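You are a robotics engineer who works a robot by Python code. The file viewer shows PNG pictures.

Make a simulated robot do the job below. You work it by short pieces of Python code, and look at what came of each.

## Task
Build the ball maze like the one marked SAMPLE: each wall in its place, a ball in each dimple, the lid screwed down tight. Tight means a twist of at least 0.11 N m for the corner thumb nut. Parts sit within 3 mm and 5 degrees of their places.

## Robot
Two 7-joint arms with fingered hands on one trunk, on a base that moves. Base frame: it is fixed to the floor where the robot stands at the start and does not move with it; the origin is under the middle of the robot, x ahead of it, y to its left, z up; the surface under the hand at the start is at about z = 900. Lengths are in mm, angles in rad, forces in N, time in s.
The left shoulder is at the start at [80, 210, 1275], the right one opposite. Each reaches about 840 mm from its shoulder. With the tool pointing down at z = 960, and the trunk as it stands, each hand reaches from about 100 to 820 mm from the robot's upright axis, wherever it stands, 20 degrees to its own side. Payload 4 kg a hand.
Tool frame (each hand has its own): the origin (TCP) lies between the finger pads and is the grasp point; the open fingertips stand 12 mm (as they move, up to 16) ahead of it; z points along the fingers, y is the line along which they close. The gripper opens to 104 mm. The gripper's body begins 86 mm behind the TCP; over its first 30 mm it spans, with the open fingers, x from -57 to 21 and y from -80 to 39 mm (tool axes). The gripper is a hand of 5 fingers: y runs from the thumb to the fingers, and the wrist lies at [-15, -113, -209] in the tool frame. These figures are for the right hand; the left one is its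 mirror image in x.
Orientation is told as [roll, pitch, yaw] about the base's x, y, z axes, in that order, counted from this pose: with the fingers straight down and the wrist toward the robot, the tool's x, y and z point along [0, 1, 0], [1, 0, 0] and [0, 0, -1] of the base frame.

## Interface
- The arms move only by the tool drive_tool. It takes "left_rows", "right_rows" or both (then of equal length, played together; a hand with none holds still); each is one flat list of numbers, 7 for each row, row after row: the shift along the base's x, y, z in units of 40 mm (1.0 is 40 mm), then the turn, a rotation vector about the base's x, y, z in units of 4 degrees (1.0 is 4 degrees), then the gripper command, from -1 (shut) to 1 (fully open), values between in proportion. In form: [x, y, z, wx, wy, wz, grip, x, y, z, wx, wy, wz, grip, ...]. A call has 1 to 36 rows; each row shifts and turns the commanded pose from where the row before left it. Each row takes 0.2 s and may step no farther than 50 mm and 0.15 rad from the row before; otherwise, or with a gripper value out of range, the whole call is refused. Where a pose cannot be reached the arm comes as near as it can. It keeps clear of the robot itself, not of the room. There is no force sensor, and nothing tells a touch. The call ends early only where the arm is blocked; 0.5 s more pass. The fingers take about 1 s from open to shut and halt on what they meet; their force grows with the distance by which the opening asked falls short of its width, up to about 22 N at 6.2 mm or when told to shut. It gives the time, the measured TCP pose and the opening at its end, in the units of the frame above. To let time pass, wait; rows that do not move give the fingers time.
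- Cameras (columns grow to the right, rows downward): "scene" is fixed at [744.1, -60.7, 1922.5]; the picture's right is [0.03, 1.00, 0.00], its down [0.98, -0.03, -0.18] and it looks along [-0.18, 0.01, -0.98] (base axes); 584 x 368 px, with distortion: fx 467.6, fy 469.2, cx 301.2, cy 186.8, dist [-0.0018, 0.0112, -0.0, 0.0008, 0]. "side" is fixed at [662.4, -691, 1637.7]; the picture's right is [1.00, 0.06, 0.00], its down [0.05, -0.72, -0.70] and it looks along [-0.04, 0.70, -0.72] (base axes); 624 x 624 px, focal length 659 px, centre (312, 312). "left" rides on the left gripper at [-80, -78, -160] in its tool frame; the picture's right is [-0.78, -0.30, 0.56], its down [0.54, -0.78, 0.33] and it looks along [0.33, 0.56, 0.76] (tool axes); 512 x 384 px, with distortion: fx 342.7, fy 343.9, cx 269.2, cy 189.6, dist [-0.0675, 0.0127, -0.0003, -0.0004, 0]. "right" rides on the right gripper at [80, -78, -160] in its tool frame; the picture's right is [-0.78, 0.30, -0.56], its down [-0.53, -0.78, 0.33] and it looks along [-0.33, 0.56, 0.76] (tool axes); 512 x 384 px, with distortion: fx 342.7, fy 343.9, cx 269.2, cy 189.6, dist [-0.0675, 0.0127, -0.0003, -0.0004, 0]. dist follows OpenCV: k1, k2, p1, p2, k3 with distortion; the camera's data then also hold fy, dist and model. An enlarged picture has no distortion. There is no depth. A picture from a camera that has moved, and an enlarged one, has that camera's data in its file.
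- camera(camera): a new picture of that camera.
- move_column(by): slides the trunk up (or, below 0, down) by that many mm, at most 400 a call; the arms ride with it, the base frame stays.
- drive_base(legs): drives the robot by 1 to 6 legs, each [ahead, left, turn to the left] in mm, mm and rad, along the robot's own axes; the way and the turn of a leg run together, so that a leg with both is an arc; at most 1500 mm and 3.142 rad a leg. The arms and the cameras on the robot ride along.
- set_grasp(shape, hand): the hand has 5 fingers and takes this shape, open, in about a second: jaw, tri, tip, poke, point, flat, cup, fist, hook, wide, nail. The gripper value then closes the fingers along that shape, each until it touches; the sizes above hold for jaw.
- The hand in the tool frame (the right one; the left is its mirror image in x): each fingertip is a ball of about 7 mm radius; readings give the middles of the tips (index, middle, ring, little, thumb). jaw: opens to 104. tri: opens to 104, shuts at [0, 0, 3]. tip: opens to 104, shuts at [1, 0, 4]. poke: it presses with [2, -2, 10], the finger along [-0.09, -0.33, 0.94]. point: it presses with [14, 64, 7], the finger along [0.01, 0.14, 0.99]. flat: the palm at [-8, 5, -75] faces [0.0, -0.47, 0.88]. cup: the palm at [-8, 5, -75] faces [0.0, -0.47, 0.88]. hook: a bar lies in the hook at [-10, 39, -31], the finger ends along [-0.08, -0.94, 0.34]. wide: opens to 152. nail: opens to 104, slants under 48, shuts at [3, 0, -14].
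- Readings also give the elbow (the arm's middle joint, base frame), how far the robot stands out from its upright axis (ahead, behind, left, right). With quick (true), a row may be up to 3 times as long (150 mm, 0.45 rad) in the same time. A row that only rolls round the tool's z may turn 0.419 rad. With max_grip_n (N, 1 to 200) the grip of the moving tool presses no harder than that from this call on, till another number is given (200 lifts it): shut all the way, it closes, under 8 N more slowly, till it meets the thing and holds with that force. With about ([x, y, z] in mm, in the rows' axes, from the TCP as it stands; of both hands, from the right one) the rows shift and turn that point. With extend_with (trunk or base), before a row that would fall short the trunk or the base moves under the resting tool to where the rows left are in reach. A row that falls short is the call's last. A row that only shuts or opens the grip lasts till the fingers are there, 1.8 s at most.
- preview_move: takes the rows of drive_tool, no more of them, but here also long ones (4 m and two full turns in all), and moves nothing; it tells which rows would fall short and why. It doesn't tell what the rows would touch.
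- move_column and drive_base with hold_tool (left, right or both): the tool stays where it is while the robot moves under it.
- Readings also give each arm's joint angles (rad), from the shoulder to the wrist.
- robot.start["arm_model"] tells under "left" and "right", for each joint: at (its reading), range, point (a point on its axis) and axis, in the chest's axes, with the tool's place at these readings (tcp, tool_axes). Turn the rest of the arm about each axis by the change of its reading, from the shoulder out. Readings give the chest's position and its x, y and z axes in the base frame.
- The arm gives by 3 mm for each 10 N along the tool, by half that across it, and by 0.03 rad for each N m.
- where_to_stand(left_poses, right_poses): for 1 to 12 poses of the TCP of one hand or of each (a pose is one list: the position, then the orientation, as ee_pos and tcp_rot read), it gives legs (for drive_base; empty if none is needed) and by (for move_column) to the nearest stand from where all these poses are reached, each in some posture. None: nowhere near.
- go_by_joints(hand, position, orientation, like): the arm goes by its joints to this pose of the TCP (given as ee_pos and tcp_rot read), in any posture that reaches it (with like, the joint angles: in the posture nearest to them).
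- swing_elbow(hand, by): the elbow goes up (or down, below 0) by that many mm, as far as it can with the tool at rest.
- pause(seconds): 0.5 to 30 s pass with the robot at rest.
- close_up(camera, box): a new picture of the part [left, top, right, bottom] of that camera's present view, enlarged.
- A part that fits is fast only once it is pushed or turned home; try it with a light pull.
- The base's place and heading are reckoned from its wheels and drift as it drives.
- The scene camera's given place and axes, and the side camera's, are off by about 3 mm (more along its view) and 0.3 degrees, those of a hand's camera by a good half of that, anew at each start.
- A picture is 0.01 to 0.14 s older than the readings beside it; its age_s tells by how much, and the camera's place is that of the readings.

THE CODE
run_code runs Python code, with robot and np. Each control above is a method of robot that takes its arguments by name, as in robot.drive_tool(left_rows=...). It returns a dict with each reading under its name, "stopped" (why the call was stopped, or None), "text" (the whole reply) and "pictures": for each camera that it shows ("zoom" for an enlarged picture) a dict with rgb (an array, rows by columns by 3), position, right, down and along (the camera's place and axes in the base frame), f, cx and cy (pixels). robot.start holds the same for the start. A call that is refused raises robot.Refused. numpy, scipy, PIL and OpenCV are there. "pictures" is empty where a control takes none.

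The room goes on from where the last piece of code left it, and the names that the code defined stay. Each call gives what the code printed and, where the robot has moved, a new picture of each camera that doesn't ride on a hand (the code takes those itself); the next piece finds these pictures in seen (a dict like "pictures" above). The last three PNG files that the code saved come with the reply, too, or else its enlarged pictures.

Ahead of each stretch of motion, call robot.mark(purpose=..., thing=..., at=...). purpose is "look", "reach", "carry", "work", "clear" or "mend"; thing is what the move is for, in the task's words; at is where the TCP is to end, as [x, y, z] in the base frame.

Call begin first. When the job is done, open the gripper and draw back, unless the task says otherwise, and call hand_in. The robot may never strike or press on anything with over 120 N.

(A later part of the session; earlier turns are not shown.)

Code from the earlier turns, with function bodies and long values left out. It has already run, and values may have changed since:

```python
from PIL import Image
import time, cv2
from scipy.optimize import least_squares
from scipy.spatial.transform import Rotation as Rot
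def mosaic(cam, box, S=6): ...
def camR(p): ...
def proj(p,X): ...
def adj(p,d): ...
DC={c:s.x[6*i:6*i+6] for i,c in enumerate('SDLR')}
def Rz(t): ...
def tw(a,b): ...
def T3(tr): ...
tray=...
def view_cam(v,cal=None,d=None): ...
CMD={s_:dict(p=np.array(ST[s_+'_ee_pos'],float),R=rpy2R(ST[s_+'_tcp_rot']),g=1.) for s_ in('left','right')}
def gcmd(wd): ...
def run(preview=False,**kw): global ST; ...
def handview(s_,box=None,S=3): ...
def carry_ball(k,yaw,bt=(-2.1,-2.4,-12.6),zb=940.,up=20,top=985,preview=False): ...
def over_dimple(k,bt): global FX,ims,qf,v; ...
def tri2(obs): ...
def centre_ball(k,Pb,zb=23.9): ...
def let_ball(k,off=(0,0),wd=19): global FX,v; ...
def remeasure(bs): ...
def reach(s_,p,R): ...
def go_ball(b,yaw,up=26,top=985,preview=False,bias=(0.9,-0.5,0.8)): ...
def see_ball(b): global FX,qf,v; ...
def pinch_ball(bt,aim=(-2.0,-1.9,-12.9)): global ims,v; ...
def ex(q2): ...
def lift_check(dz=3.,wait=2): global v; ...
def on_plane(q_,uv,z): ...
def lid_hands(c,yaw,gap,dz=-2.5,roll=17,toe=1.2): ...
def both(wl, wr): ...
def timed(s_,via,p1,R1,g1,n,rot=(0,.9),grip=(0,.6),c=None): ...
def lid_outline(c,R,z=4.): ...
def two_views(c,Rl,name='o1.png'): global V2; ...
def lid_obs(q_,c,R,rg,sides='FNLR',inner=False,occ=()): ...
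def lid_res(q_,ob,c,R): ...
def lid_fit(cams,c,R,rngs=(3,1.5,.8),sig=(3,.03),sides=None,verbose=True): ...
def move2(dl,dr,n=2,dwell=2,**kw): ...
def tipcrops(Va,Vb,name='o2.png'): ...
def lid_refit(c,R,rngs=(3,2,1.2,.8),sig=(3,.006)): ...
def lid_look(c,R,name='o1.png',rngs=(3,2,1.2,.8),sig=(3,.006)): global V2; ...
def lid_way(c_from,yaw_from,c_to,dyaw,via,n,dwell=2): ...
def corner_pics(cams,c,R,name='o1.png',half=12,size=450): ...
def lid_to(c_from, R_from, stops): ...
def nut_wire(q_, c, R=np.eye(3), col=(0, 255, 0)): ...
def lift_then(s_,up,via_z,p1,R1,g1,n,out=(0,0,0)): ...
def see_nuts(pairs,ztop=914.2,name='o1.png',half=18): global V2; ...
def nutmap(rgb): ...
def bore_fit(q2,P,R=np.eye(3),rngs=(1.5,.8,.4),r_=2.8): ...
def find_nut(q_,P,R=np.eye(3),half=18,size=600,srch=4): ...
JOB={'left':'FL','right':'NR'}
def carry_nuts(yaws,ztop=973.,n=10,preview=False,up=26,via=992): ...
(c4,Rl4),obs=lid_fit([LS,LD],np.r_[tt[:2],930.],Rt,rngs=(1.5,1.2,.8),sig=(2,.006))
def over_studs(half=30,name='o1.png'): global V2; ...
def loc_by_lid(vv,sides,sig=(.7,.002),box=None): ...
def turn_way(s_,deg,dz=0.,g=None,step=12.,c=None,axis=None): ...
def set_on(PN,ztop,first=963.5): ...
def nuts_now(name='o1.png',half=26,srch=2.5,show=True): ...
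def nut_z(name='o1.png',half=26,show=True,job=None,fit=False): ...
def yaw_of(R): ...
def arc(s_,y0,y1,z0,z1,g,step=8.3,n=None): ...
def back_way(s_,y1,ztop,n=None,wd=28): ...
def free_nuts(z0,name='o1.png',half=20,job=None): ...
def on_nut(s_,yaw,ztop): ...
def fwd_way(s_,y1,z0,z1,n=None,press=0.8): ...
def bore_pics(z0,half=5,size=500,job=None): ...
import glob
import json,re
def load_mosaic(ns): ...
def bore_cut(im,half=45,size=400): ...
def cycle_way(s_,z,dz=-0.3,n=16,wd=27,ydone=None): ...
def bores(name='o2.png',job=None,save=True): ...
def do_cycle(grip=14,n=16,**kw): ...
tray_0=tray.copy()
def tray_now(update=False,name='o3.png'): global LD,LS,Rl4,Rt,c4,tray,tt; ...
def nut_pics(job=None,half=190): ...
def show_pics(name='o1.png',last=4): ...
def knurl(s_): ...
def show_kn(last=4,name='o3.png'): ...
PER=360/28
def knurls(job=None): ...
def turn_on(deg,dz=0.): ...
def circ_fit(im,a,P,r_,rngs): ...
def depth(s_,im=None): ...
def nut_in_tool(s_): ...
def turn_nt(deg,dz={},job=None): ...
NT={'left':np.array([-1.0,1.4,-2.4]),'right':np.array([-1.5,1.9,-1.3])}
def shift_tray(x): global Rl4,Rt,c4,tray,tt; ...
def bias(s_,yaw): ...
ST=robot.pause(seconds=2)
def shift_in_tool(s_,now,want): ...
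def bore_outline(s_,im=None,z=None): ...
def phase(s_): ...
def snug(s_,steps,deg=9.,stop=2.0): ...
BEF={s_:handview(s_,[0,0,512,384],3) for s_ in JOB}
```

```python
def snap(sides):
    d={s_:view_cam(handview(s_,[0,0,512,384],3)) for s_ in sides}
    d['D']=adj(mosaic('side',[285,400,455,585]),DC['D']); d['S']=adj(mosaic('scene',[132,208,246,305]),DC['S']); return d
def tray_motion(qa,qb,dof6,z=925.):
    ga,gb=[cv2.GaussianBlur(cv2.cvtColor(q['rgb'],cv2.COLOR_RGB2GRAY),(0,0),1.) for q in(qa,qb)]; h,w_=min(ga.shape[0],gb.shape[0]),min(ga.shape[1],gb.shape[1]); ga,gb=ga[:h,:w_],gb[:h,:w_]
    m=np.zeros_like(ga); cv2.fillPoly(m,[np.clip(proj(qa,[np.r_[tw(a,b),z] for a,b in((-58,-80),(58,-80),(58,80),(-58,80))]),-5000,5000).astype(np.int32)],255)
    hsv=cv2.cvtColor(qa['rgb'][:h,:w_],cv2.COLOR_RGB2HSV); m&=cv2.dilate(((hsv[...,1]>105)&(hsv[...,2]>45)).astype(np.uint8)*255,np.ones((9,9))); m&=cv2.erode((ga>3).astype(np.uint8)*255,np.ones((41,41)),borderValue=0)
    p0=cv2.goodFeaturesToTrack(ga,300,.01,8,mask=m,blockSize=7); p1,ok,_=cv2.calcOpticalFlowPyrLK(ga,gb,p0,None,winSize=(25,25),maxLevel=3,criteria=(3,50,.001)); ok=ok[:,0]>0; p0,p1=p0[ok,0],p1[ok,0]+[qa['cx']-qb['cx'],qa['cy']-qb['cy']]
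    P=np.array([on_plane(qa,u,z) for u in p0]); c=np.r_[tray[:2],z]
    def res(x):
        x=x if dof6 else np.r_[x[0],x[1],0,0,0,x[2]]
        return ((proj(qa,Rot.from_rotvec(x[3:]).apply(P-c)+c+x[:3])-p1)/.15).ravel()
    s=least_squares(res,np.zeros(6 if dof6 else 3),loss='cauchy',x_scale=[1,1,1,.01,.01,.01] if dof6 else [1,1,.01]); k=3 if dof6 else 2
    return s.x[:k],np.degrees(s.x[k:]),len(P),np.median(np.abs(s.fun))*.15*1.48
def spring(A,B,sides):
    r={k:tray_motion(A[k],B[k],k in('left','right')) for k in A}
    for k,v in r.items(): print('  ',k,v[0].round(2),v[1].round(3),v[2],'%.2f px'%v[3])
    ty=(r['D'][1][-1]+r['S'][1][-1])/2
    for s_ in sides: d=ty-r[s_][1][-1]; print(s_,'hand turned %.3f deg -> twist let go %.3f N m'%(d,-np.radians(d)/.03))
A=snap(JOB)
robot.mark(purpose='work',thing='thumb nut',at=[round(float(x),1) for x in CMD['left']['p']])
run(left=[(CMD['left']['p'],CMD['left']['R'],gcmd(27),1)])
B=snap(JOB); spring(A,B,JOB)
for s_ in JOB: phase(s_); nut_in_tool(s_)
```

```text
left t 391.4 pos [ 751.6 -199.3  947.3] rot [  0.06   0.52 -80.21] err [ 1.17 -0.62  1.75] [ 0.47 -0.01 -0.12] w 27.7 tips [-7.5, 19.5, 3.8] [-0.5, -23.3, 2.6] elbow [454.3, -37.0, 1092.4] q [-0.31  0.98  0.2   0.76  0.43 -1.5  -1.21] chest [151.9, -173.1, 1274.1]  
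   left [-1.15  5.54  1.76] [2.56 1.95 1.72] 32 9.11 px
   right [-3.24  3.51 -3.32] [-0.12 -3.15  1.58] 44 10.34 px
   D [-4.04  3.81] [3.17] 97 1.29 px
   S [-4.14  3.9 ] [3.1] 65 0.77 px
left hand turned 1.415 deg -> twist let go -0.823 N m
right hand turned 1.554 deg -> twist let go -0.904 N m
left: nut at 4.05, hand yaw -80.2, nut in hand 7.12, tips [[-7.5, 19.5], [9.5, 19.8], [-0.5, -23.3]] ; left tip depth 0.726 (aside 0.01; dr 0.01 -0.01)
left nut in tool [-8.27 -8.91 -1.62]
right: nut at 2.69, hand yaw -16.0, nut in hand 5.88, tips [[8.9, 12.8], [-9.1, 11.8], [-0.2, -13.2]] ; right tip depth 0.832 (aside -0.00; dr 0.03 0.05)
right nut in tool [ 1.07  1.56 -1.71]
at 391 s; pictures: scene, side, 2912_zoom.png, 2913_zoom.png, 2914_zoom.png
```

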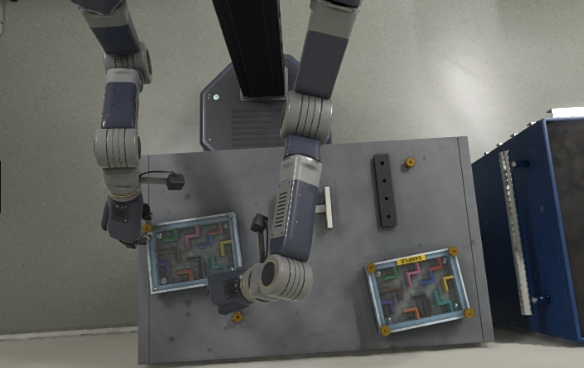

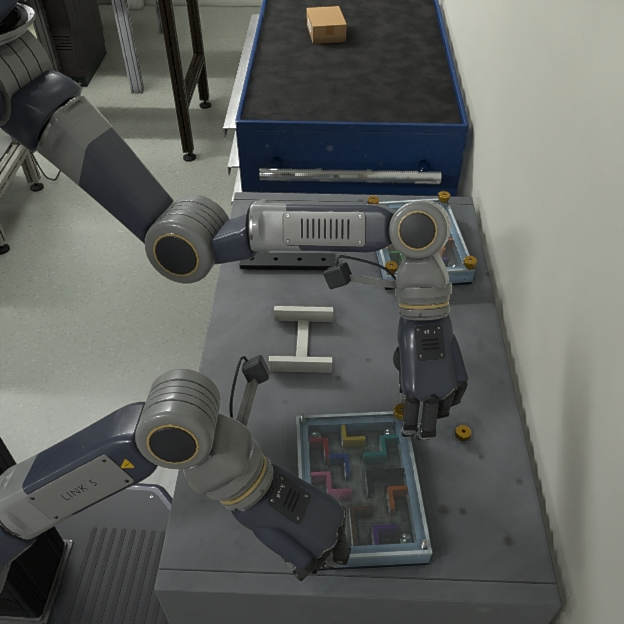

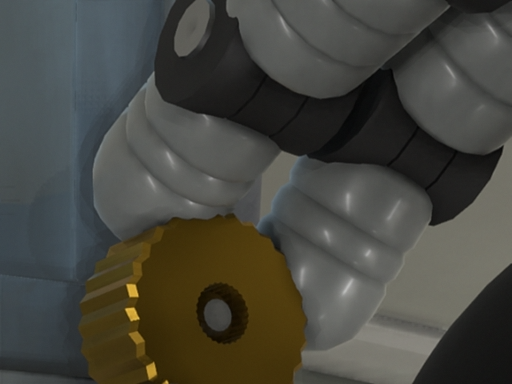

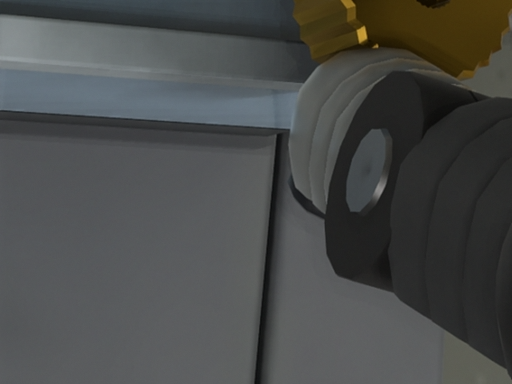

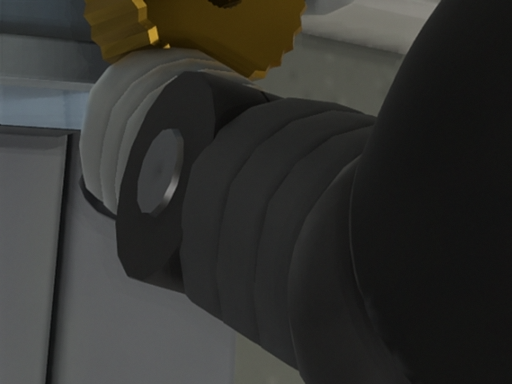

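```python
def planar_fit(cams,x0):
    ps=lambda x:(c4+[x[0],x[1],0],Rz(x[2])@Rl4); x=np.array(x0,float)
    for rg in(2.5,1.5,.9,.9):
        obs=[lid_obs(q_,*ps(x),rg) for q_ in cams]
        s=least_squares(lambda x:np.concatenate([np.arcsinh(lid_res(q_,o,*ps(x))/.12) for q_,o in zip(cams,obs)]),x,x_scale=[1,1,.01],loss='soft_l1'); x=s.x
    return x,ps(x)
def hand_vs_lid(q_,c,R,s_):
    piv=np.array(q_['position'])+200*np.array(q_['along']); x=np.zeros(6)
    def cam(d):
        Rd=Rot.from_rotvec(d[3:]).as_matrix(); q=dict(q_); q['position']=Rd@(q_['position']-piv)+piv+d[:3]; q['right'],q['down'],q['along']=camR(q_)@Rd.T; return q
    for rg in(2.5,1.5,.8,.6):
        ob=lid_obs(cam(x),c,R,rg); s=least_squares(lambda d:np.r_[np.arcsinh(lid_res(cam(d),ob,c,R)/.1)*.5,d[:3]/1.5,d[3:]/.005],x,x_scale=[1,1,1,.003,.003,.003],loss='soft_l1'); x=s.x
    return cam(x),len(ob),int((np.abs(lid_res(cam(x),ob,c,R))<.2).sum())
xa,(ca,Ra)=planar_fit([A['D'],A['S']],[-1,1,0.008]); xb,(cb,Rb)=planar_fit([B['D'],B['S']],xa+[-4.1,3.85,np.radians(3.14)]); print(xa[:2],np.degrees(xa[2]),xb[:2],np.degrees(xb[2]))
for s_ in JOB:
    qa,*na=hand_vs_lid(A[s_],ca,Ra,s_); qb,*nb=hand_vs_lid(B[s_],cb,Rb,s_); rv=np.degrees(Rot.from_matrix(camR(qb).T@camR(qa)).as_rotvec()); print(s_,na,nb,'turn',rv.round(3),'shift',(qb['position']-qa['position']).round(2),'twist %.2f'%(-np.radians(rv[2])/.03))
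Image.fromarray(np.hstack([cv2.resize((255*(x['left']['rgb']/255.)**.7).astype(np.uint8),(800,600)) for x in(A,B)])).save('o2.png'); robot.camera(camera='left');
```

```text
[-1.56  0.41] 0.9337841460796825 [-5.69  4.33] 4.125804149404652
left [135, 133] [137, 136] turn [ 0.12  0.14 -0.2 ] shift [-1.56 -0.62  1.01] twist 0.12
right [100, 100] [99, 99] turn [ 0.04 -0.12  0.14] shift [ 0.   -0.01  0.2 ] twist -0.08
at 391 s; pictures: o2.png
```

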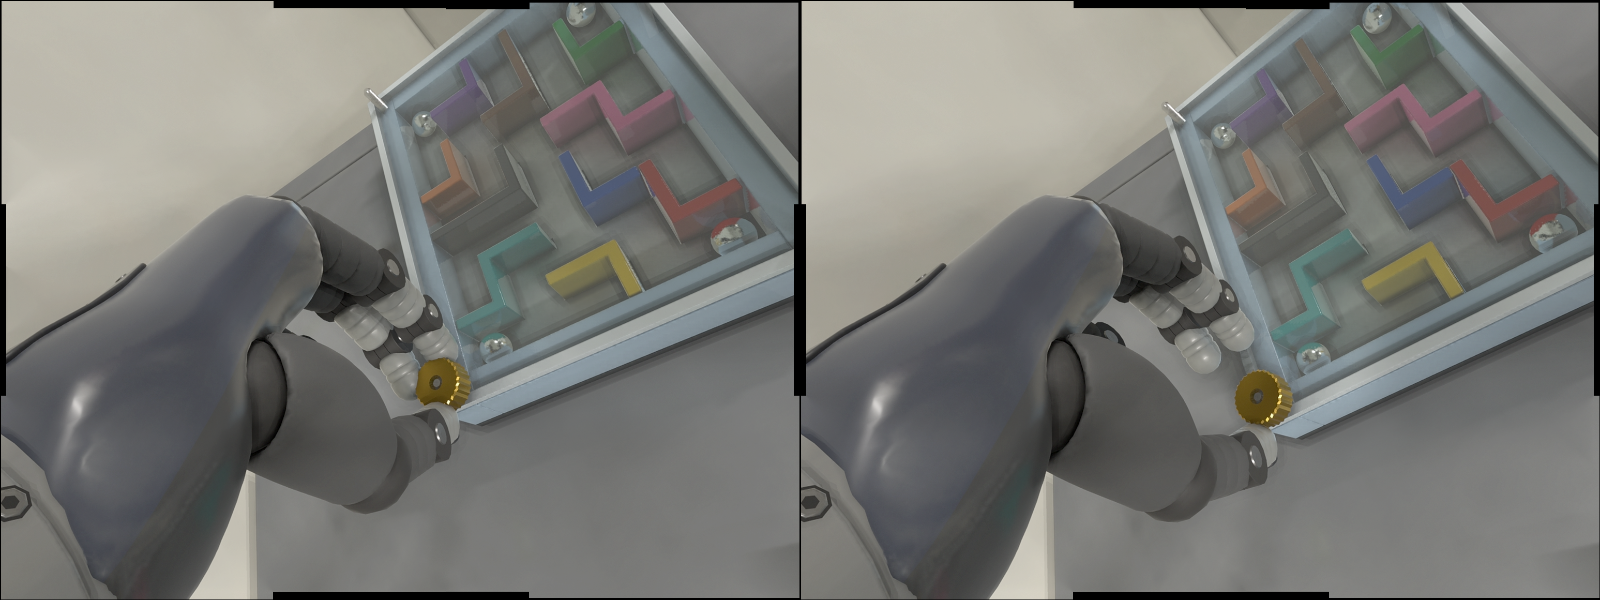

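```python
shift_tray(xb); print(tray[:2]-tray_0[:2],np.degrees(tray[2]-tray_0[2]))
r=nut_in_tool('left'); pl=CMD['left']['p']+shift_in_tool('left',r,[0.5,0.8,r[2]]); c=CMD['left']
robot.mark(purpose='reach',thing='thumb nut',at=[round(float(x),1) for x in pl])
run(left=[(pl,c['R'],gcmd(27),2),(pl+[0,0,.01],c['R'],gcmd(24),1),(pl+[0,0,.01],c['R'],-1,1)],max_grip_n=200)
for s_ in JOB: phase(s_); NT[s_]=nut_in_tool(s_)
bores();
```

```text
[-21.09   9.23] 5.114654607110385
left nut in tool [-8.27 -8.91 -1.62]
left t 394.0 pos [ 741.8 -190.1  947.7] rot [ -0.06   0.46 -80.16] err [1.68 0.52 2.12] [ 0.39  0.09 -0.06] w 11.5 tips [-9.9, 11.1, 4.0] [0.8, -13.7, 2.1] elbow [443.4, -34.1, 1081.7] q [-0.31  0.93  0.21  0.85  0.43 -1.54 -1.2 ] chest [152.4, -173.6, 1274.1]  
left: nut at 4.17, hand yaw -80.2, nut in hand 7.19, tips [[-9.9, 11.1], [9.3, 9.4], [0.8, -13.7]] ; left tip depth 0.787 (aside 0.01; dr 0.01 0.04)
left nut in tool [ 0.15  0.16 -1.48]
right: nut at 2.59, hand yaw -16.0, nut in hand 5.77, tips [[9.8, 12.3], [-8.9, 10.6], [0.2, -12.6]] ; right tip depth 0.836 (aside -0.00; dr 0.03 0.05)
right nut in tool [ 1.33  1.31 -1.77]
at 394 s; pictures: scene, side, o2.png
```

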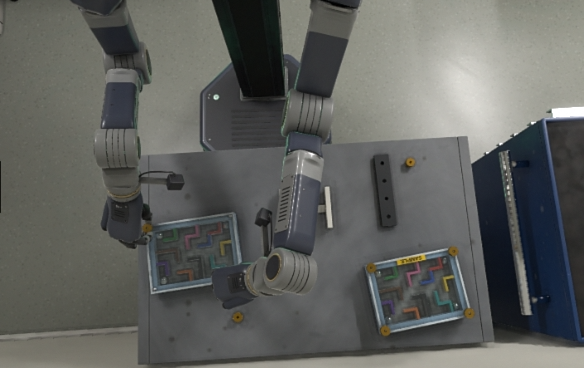

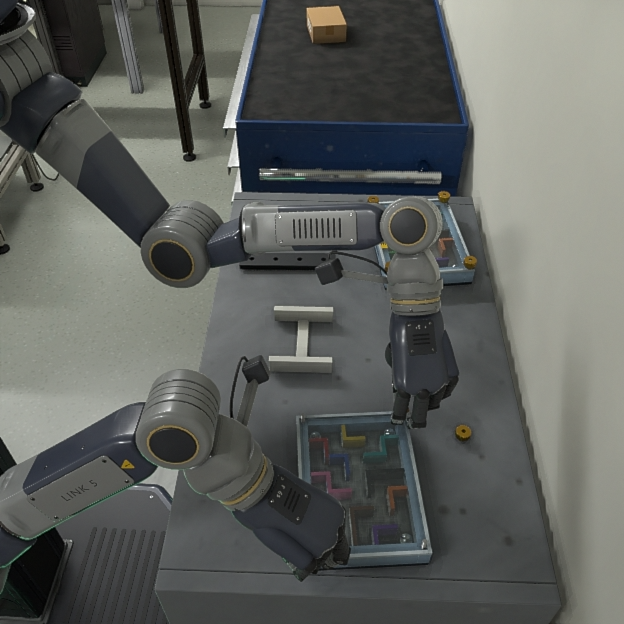

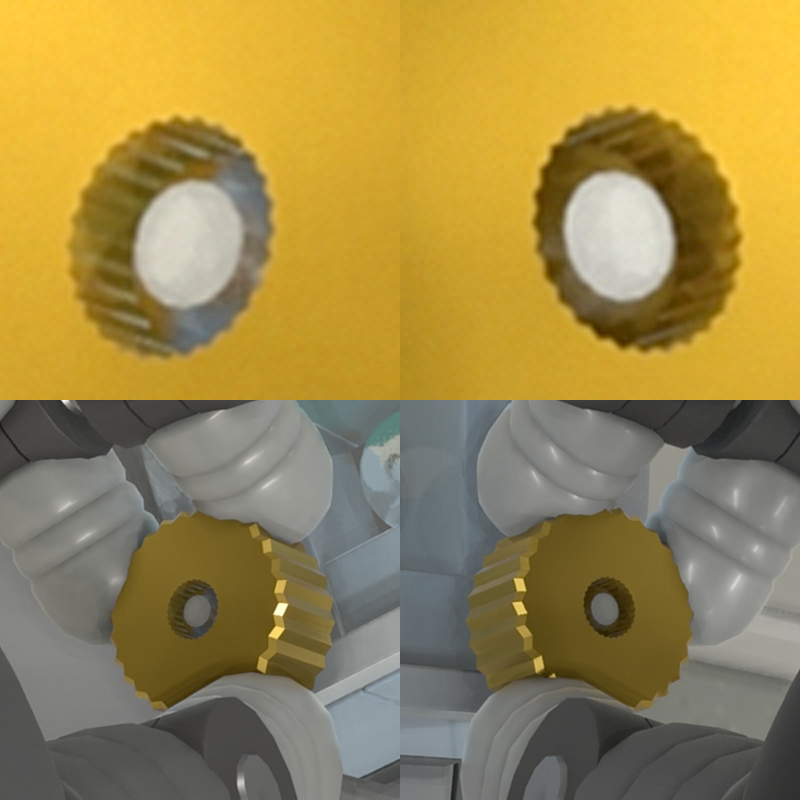

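```python
robot.mark(purpose='work',thing='thumb nut',at=[round(float(x),1) for x in CMD['right']['p']])
NT['right']=np.array([1.3,1.2,-1.8])
snug('right',3,stop=-5); phase('left'); bores();
```

```text
right: nut at 2.59, hand yaw -16.0, nut in hand 5.77, tips [[9.8, 12.3], [-8.9, 10.6], [0.2, -12.6]] ; right tip depth 0.834 (aside 0.00; dr 0.03 0.05)
right t 394.9 pos [ 634.7 -379.1  945.5] rot [  0.     0.   -24.69] err [ 0.35 -0.87 -0.99] [-0.05 -0.04  0.3 ] w 9.0 tips [10.0, 10.7, 4.0] [-0.6, -13.7, 2.8] elbow [286.3, -415.0, 982.6] q [ 0.36  0.28 -0.56  1.9  -0.23 -1.61  0.59] chest [153.4, -173.0, 1275.0]  
right: nut at 2.38, hand yaw -24.7, nut in hand 1.36, tips [[10.0, 10.7], [-8.4, 11.9], [-0.6, -13.7]] ; right tip depth 0.834 (aside 0.00; dr 0.04 0.07)
right nut in tool [ 1.26  0.47 -2.89]
   nut turned 0.2 of 9.0
right t 395.7 pos [ 634.9 -379.2  946.8] rot [  0.11   0.11 -33.52] err [ 0.63 -1.24  0.31] [ 0.11 -0.01  0.47] w 8.6 tips [12.5, 9.9, 3.3] [-1.5, -12.5, 2.0] elbow [296.2, -413.3, 985.0] q [ 0.3   0.31 -0.57  1.86 -0.31 -1.68  0.76] chest [153.3, -173.1, 1275.0]  
right: nut at 10.84, hand yaw -33.5, nut in hand 5.79, tips [[12.5, 9.9], [-7.6, 10.7], [-1.5, -12.5]] ; right tip depth 0.828 (aside -0.00; dr 0.04 0.07)
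right nut in tool [ 1.09  1.67 -1.58]
   nut turned 4.4 of 9.0
right t 396.5 pos [ 634.6 -379.4  946.9] rot [  0.17   0.17 -42.69] err [ 0.37 -1.71  0.41] [ 0.2  -0.03  0.31] w 7.8 tips [11.9, 10.9, 4.4] [-1.1, -12.5, 3.6] elbow [311.0, -412.3, 985.7] q [ 0.24  0.35 -0.56  1.82 -0.38 -1.77  0.92] chest [153.4, -173.1, 1275.0]  
right: nut at 12.83, hand yaw -42.7, nut in hand 4.08, tips [[11.9, 10.9], [-7.6, 10.7], [-1.1, -12.5]] ; right tip depth 0.797 (aside 0.00; dr 0.03 0.05)
right nut in tool [ 1.93  1.19 -2.12]
   nut turned 10.9 of 9.0
left: nut at 4.29, hand yaw -80.2, nut in hand 7.36, tips [[-10.1, 11.3], [7.8, 9.8], [-0.1, -14.9]] ; left tip depth 0.790 (aside 0.00; dr 0.01 0.03)
at 396 s; pictures: scene, side, o2.png
```

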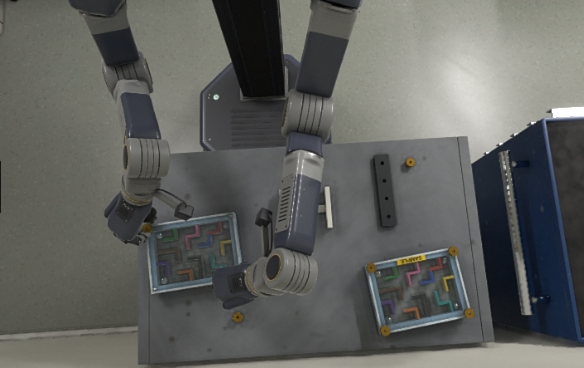

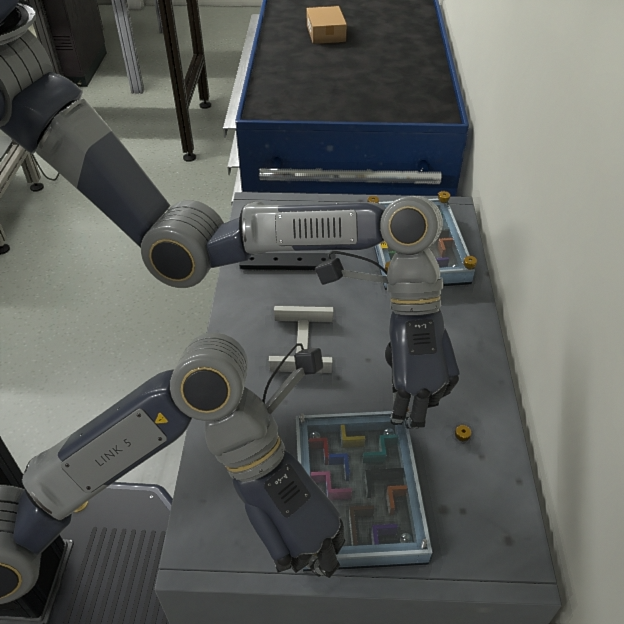

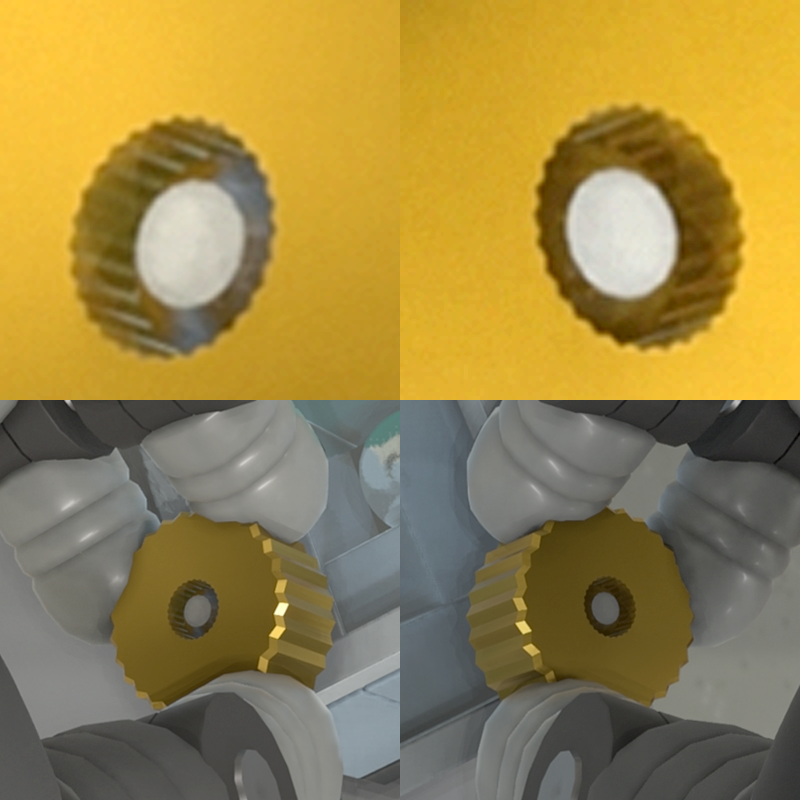

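```python
def spring2(A,B,sides):
    xa,(ca,Ra)=planar_fit([A['D'],A['S']],[0,0,0]); xb,(cb,Rb)=planar_fit([B['D'],B['S']],xa); print('tray',xa[:2].round(2),np.degrees(xa[2]).round(3),'->',xb[:2].round(2),np.degrees(xb[2]).round(3))
    for s_ in sides:
        qa,*na=hand_vs_lid(A[s_],ca,Ra,s_); qb,*nb=hand_vs_lid(B[s_],cb,Rb,s_); rv=np.degrees(Rot.from_matrix(camR(qb).T@camR(qa)).as_rotvec()); print(s_,na,nb,'turn',rv.round(3),'shift',(qb['position']-qa['position']).round(2),'twist %.2f N m'%(-np.radians(rv[2])/.03))
    return xb
A=snap(JOB)
robot.mark(purpose='clear',thing='thumb nut',at=[round(float(x),1) for x in CMD['right']['p']])
run(right=[(CMD['right']['p'],CMD['right']['R'],gcmd(28),1)])
B=snap(JOB); xb=spring2(A,B,JOB)
for s_ in JOB: phase(s_); nut_in_tool(s_)
bores();
```

```text
right t 398.0 pos [ 635.4 -377.8  947.7] rot [  0.17   0.23 -42.69] err [ 1.17 -0.11  1.21] [0.24 0.01 0.31] w 28.2 tips [8.9, 20.5, 3.9] [-2.2, -21.8, 2.8] elbow [311.7, -414.1, 985.6] q [ 0.24  0.35 -0.56  1.82 -0.38 -1.77  0.93] chest [153.5, -172.8, 1275.0]  
tray [-0.27  0.25] 0.175 -> [-0.32  0.29] 0.201
left [142, 138] [142, 139] turn [-0.01  0.03 -0.02] shift [ 0.01  0.16 -0.04] twist 0.01 N m
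right [100, 98] [101, 101] turn [-0.01  0.04 -0.05] shift [0.86 0.99 0.38] twist 0.03 N m
left: nut at 4.26, hand yaw -80.2, nut in hand 7.33, tips [[-10.1, 11.3], [9.4, 9.9], [-1.4, -15.0]] ; left tip depth 0.792 (aside 0.00; dr 0.01 0.04)
left nut in tool [-0.54  0.08 -1.36]
right: nut at 0.71, hand yaw -42.7, nut in hand 4.82, tips [[8.9, 20.5], [-7.8, 20.7], [-2.2, -21.8]] ; right tip depth 0.804 (aside 0.00; dr 0.02 0.04)
right nut in tool [ 0.55  1.53 -1.26]
at 398 s; pictures: scene, side, o2.png
```

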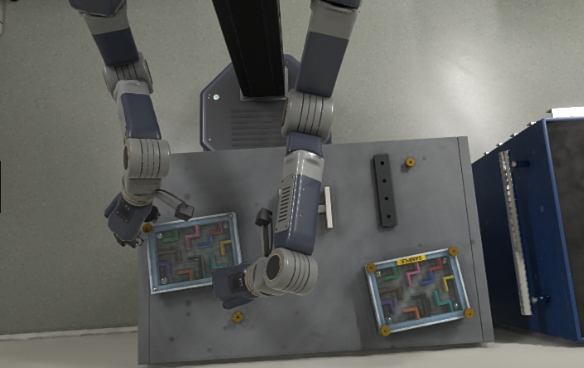

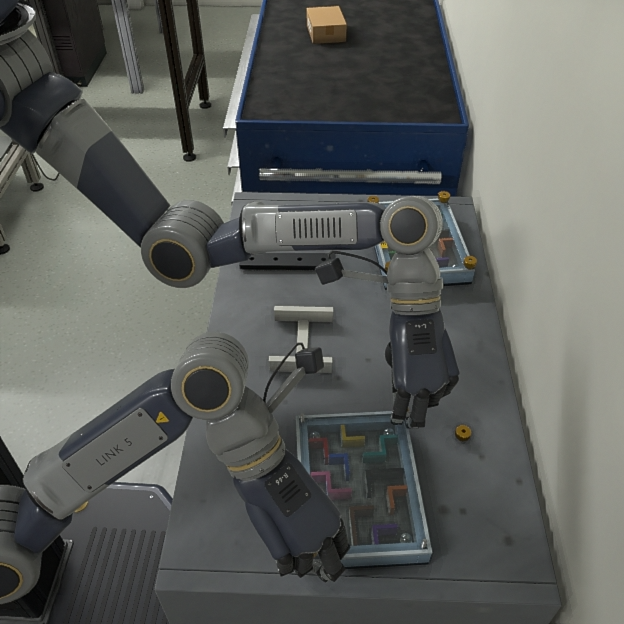

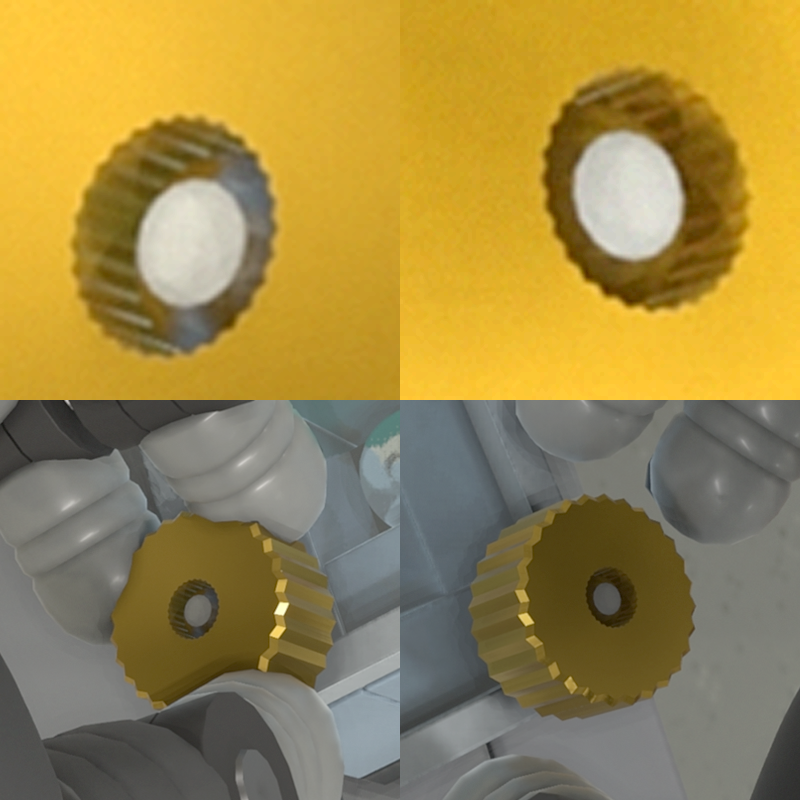

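```python
shift_tray(xb)
NT['right']=np.array([0.6,1.4,-1.3]); w_=turn_way('right',37,-0.4,step=8.); p1,R1=w_[-1][:2]; p1=p1+R1@np.array([-0.5,0.4,0])
robot.mark(purpose='work',thing='thumb nut',at=[round(float(x),1) for x in p1])
run(right=w_[:-1]+[(p1,R1,gcmd(25),1),(p1,R1,-1,1)],max_grip_n=200)
ph0=phase('right'); NT['right']=nut_in_tool('right')
run(right=turn_way('right',-14,0,step=7.),max_grip_n=200); nut_in_tool('right')
snug('right',3,stop=1.5); phase('left'); bores();
```

```text
right t 400.7 pos [ 634.8 -380.3  945.9] rot [ 0.23  0.11 -5.67] err [ 0.25 -1.11 -0.19] [0.19 0.05 0.32] w 12.6 tips [8.7, 14.3, 3.7] [-1.2, -12.2, 2.5] elbow [273.1, -414.5, 978.7] q [ 0.45  0.25 -0.51  1.92  0.01 -1.5   0.19] chest [153.2, -172.9, 1274.9]  
right: nut at 0.64, hand yaw -5.7, nut in hand 6.31, tips [[8.7, 14.3], [-10.3, 11.1], [-1.2, -12.2]] ; right tip depth 0.810 (aside -0.00; dr 0.03 0.06)
right nut in tool [ 1.1   1.59 -3.36]
right t 401.5 pos [ 634.5 -380.7  946.2] rot [  0.4    0.29 -20.05] err [ 0.12 -1.94  0.11] [ 0.43  0.09 -0.06] w 11.4 tips [10.6, 13.2, 4.3] [-2.6, -12.3, 2.3] elbow [282.5, -411.7, 980.8] q [ 0.37  0.26 -0.53  1.91 -0.17 -1.57  0.48] chest [153.3, -173.0, 1275.0]  
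right nut in tool [ 1.81  1.55 -2.86]
right: nut at 0.42, hand yaw -20.1, nut in hand 7.61, tips [[10.6, 13.2], [-9.7, 10.6], [-2.6, -12.3]] ; right tip depth 0.811 (aside -0.01; dr 0.03 0.06)
right t 402.3 pos [ 633.2 -380.9  946. ] rot [  0.17   0.23 -29.11] err [-1.12 -2.44 -0.09] [ 0.21  0.08 -0.11] w 9.9 tips [11.6, 12.5, 3.6] [-2.8, -10.6, 2.3] elbow [291.6, -416.1, 980.3] q [ 0.35  0.29 -0.58  1.88 -0.27 -1.64  0.68] chest [152.6, -173.2, 1276.1]  
right: nut at 0.18, hand yaw -29.1, nut in hand 3.57, tips [[11.6, 12.5], [-9.8, 7.9], [-2.8, -10.6]] ; right tip depth 0.827 (aside 0.01; dr 0.04 0.07)
right nut in tool [ 2.86  2.11 -2.87]
   nut turned 0.2 of 9.0
left: nut at 4.80, hand yaw -80.2, nut in hand 7.82, tips [[-10.9, 9.9], [9.4, 9.9], [-0.6, -15.9]] ; left tip depth 0.818 (aside 0.01; dr 0.01 0.04)
at 402 s; pictures: scene, side, o2.png
```

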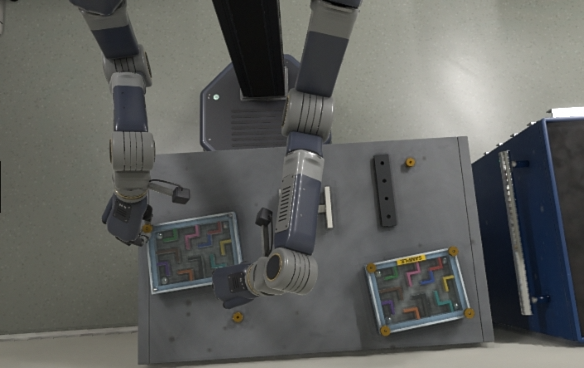

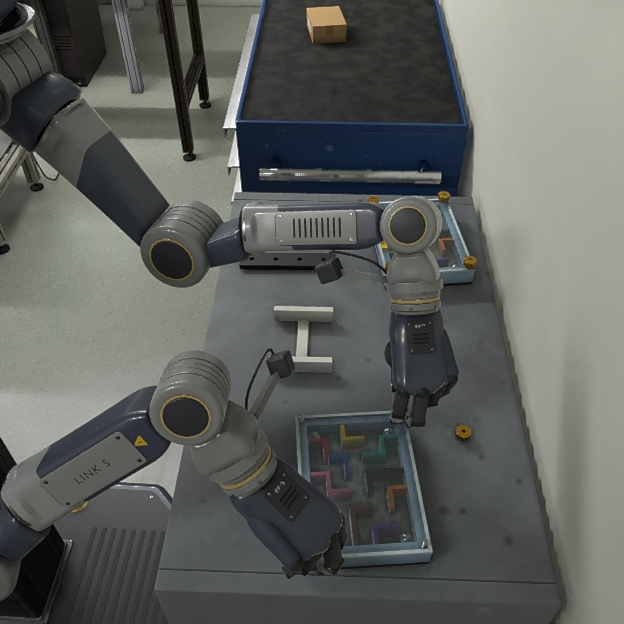

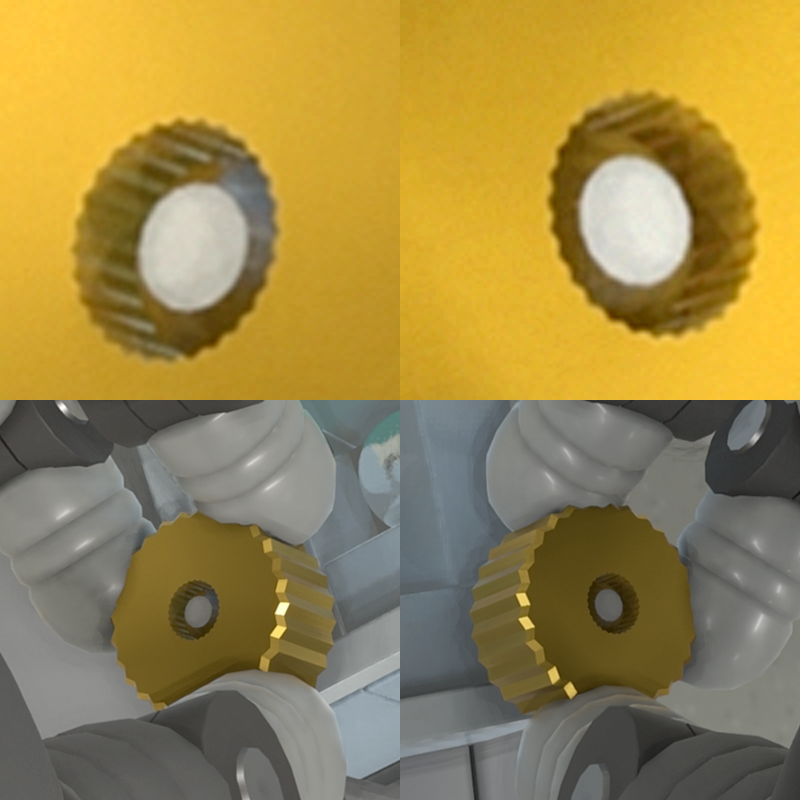

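```python
A=snap(JOB)
robot.mark(purpose='clear',thing='thumb nut',at=[round(float(x),1) for x in CMD['right']['p']])
run(right=[(CMD['right']['p'],CMD['right']['R'],gcmd(29),1)])
B=snap(JOB); xb=spring2(A,B,JOB)
for s_ in JOB: phase(s_); nut_in_tool(s_)
bores();
```

```text
right t 403.8 pos [ 633.6 -379.2  947.2] rot [  0.23   0.34 -28.88] err [-0.72 -0.74  1.11] [0.32 0.15 0.11] w 29.1 tips [9.1, 21.7, 3.8] [-0.1, -21.6, 2.8] elbow [293.4, -416.7, 981.5] q [ 0.34  0.3  -0.58  1.88 -0.26 -1.64  0.68] chest [152.3, -172.9, 1276.0]  
tray [-0.04  0.23] 0.372 -> [-0.03  0.22] 0.371
left [141, 139] [144, 142] turn [-0.11  0.14 -0.32] shift [-0.04  0.61  0.33] twist 0.19 N m
right [113, 104] [114, 99] turn [ 0.18 -0.01  0.3 ] shift [-0.13  0.49  0.78] twist -0.17 N m
left: nut at 5.41, hand yaw -80.5, nut in hand 8.77, tips [[-7.8, 11.1], [9.4, 9.9], [-0.4, -15.3]] ; left tip depth 0.794 (aside -0.00; dr 0.02 0.04)
left nut in tool [ 0.19 -0.3  -1.34]
right: nut at 0.24, hand yaw -28.9, nut in hand 3.40, tips [[9.1, 21.7], [-8.5, 22.6], [-0.1, -21.6]] ; right tip depth 0.800 (aside 0.00; dr 0.02 0.05)
right nut in tool [ 1.35  2.43 -2.02]
at 404 s; pictures: scene, side, o2.png
```

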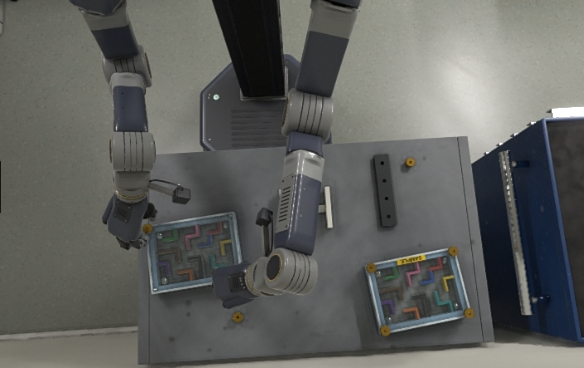

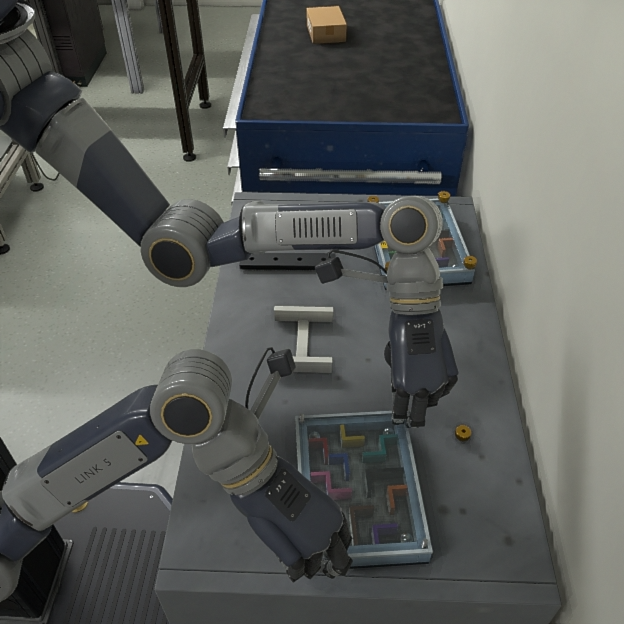

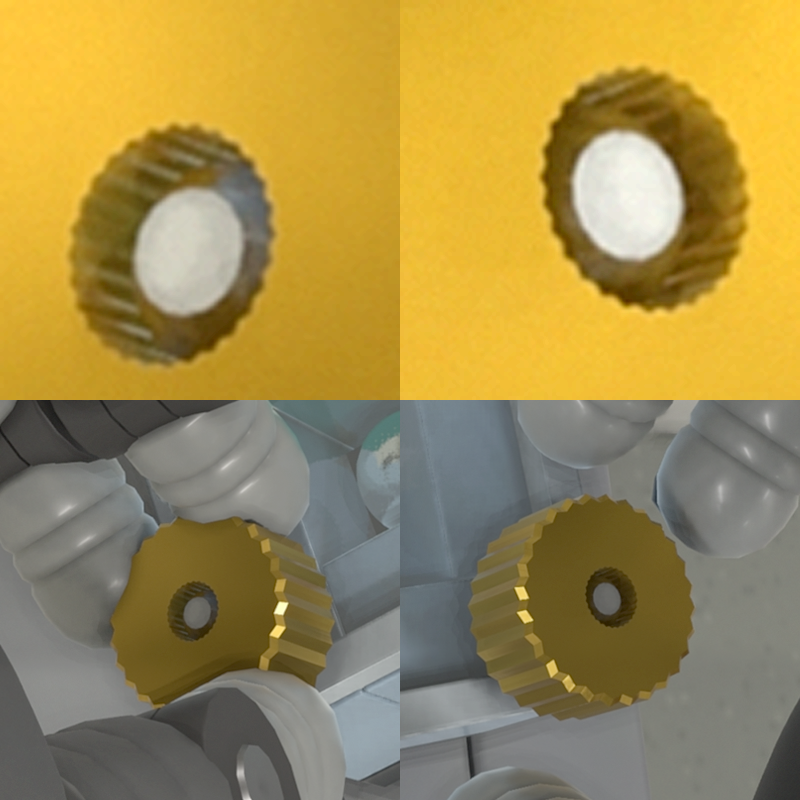

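```python
sides=sorted(glob.glob('pics/*_side.png'),key=lambda f:int(re.findall(r'\d+',f)[0]))[-26:]
print([int(re.findall(r'\d+',f)[0]) for f in sides])
th=[cv2.putText(cv2.resize(np.array(Image.open(f).convert('RGB'))[180:624,60:504],(260,260)),re.findall(r'\d+',f)[0],(5,20),0,.7,(255,255,0),2) for f in sides[-24:]]
Image.fromarray(np.vstack([np.hstack(th[i:i+6]) for i in range(0,24,6)])).save('o2.png'); robot.camera(camera='scene');
```

```text
[1984, 2020, 2065, 2110, 2154, 2181, 2215, 2233, 2277, 2328, 2364, 2432, 2466, 2500, 2568, 2602, 2669, 2703, 2754, 2785, 2915, 2946, 2990, 3096, 3136, 3242]
at 404 s; pictures: o2.png
```

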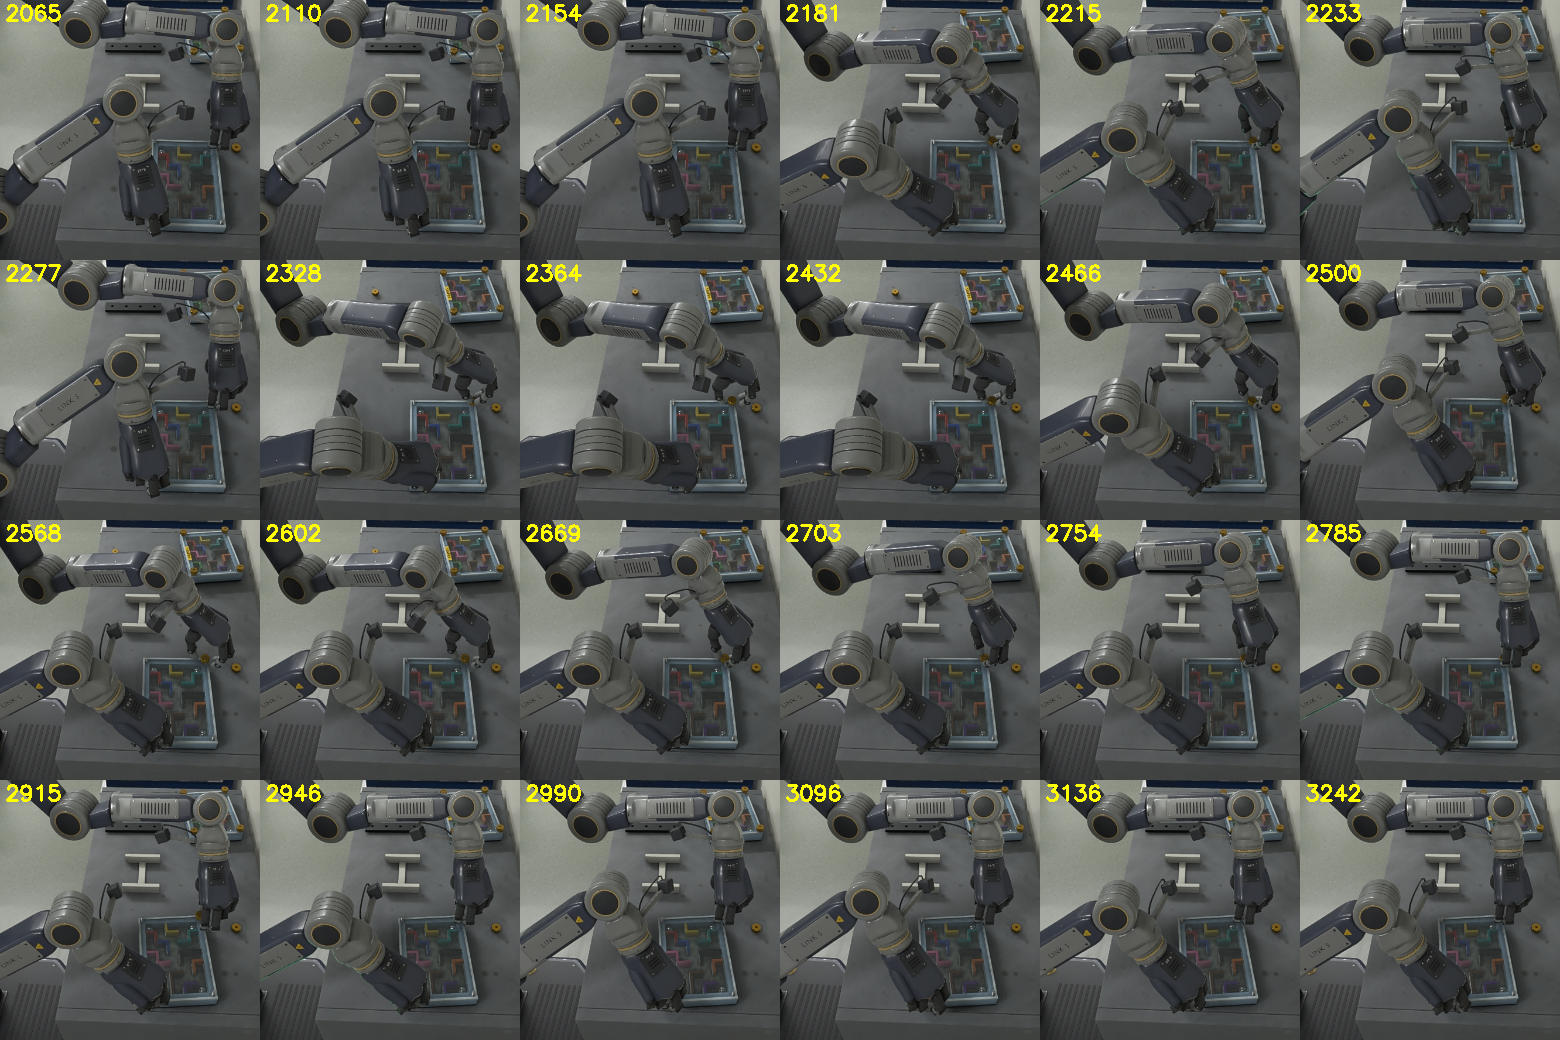

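```python
def flowpic(n0,n1,box,gain,S=3):
    a,b=[np.array(Image.open(f'pics/{n}_side.png').convert('RGB')) for n in(n0,n1)]; ga,gb=[cv2.cvtColor(x,cv2.COLOR_RGB2GRAY) for x in(a,b)]
    gb=np.clip(gb*(ga.mean()/gb.mean()),0,255).astype(np.uint8)
    m=np.zeros_like(ga); m[box[1]:box[3],box[0]:box[2]]=255
    p0=cv2.goodFeaturesToTrack(ga,140,.02,9,mask=m,blockSize=7); p1,ok,_=cv2.calcOpticalFlowPyrLK(ga,gb,p0,None,winSize=(13,13),maxLevel=2,criteria=(3,50,.001))
    im=cv2.resize(a[box[1]:box[3],box[0]:box[2]],None,fx=S,fy=S,interpolation=cv2.INTER_CUBIC)
    for u,v,o in zip(p0[:,0],p1[:,0],ok[:,0]):
        d=v-u
        if o and np.hypot(*d)>.06:
            q=((u-box[:2])*S).astype(int); cv2.arrowedLine(im,tuple(q),tuple((q+d*gain).astype(int)),(255,255,0),1); cv2.putText(im,'%.2f,%.2f'%tuple(d),tuple(q+[3,-3]),0,.36,(0,255,0))
    return im
Image.fromarray(flowpic(2328,2364,[70,230,490,450],6,S=4)).save('o1.png')
Image.fromarray(flowpic(2990,3096,[10,320,370,590],30,S=4)).save('o2.png'); robot.camera(camera='scene');
```

```text
at 404 s; pictures: o1.png, o2.png
```

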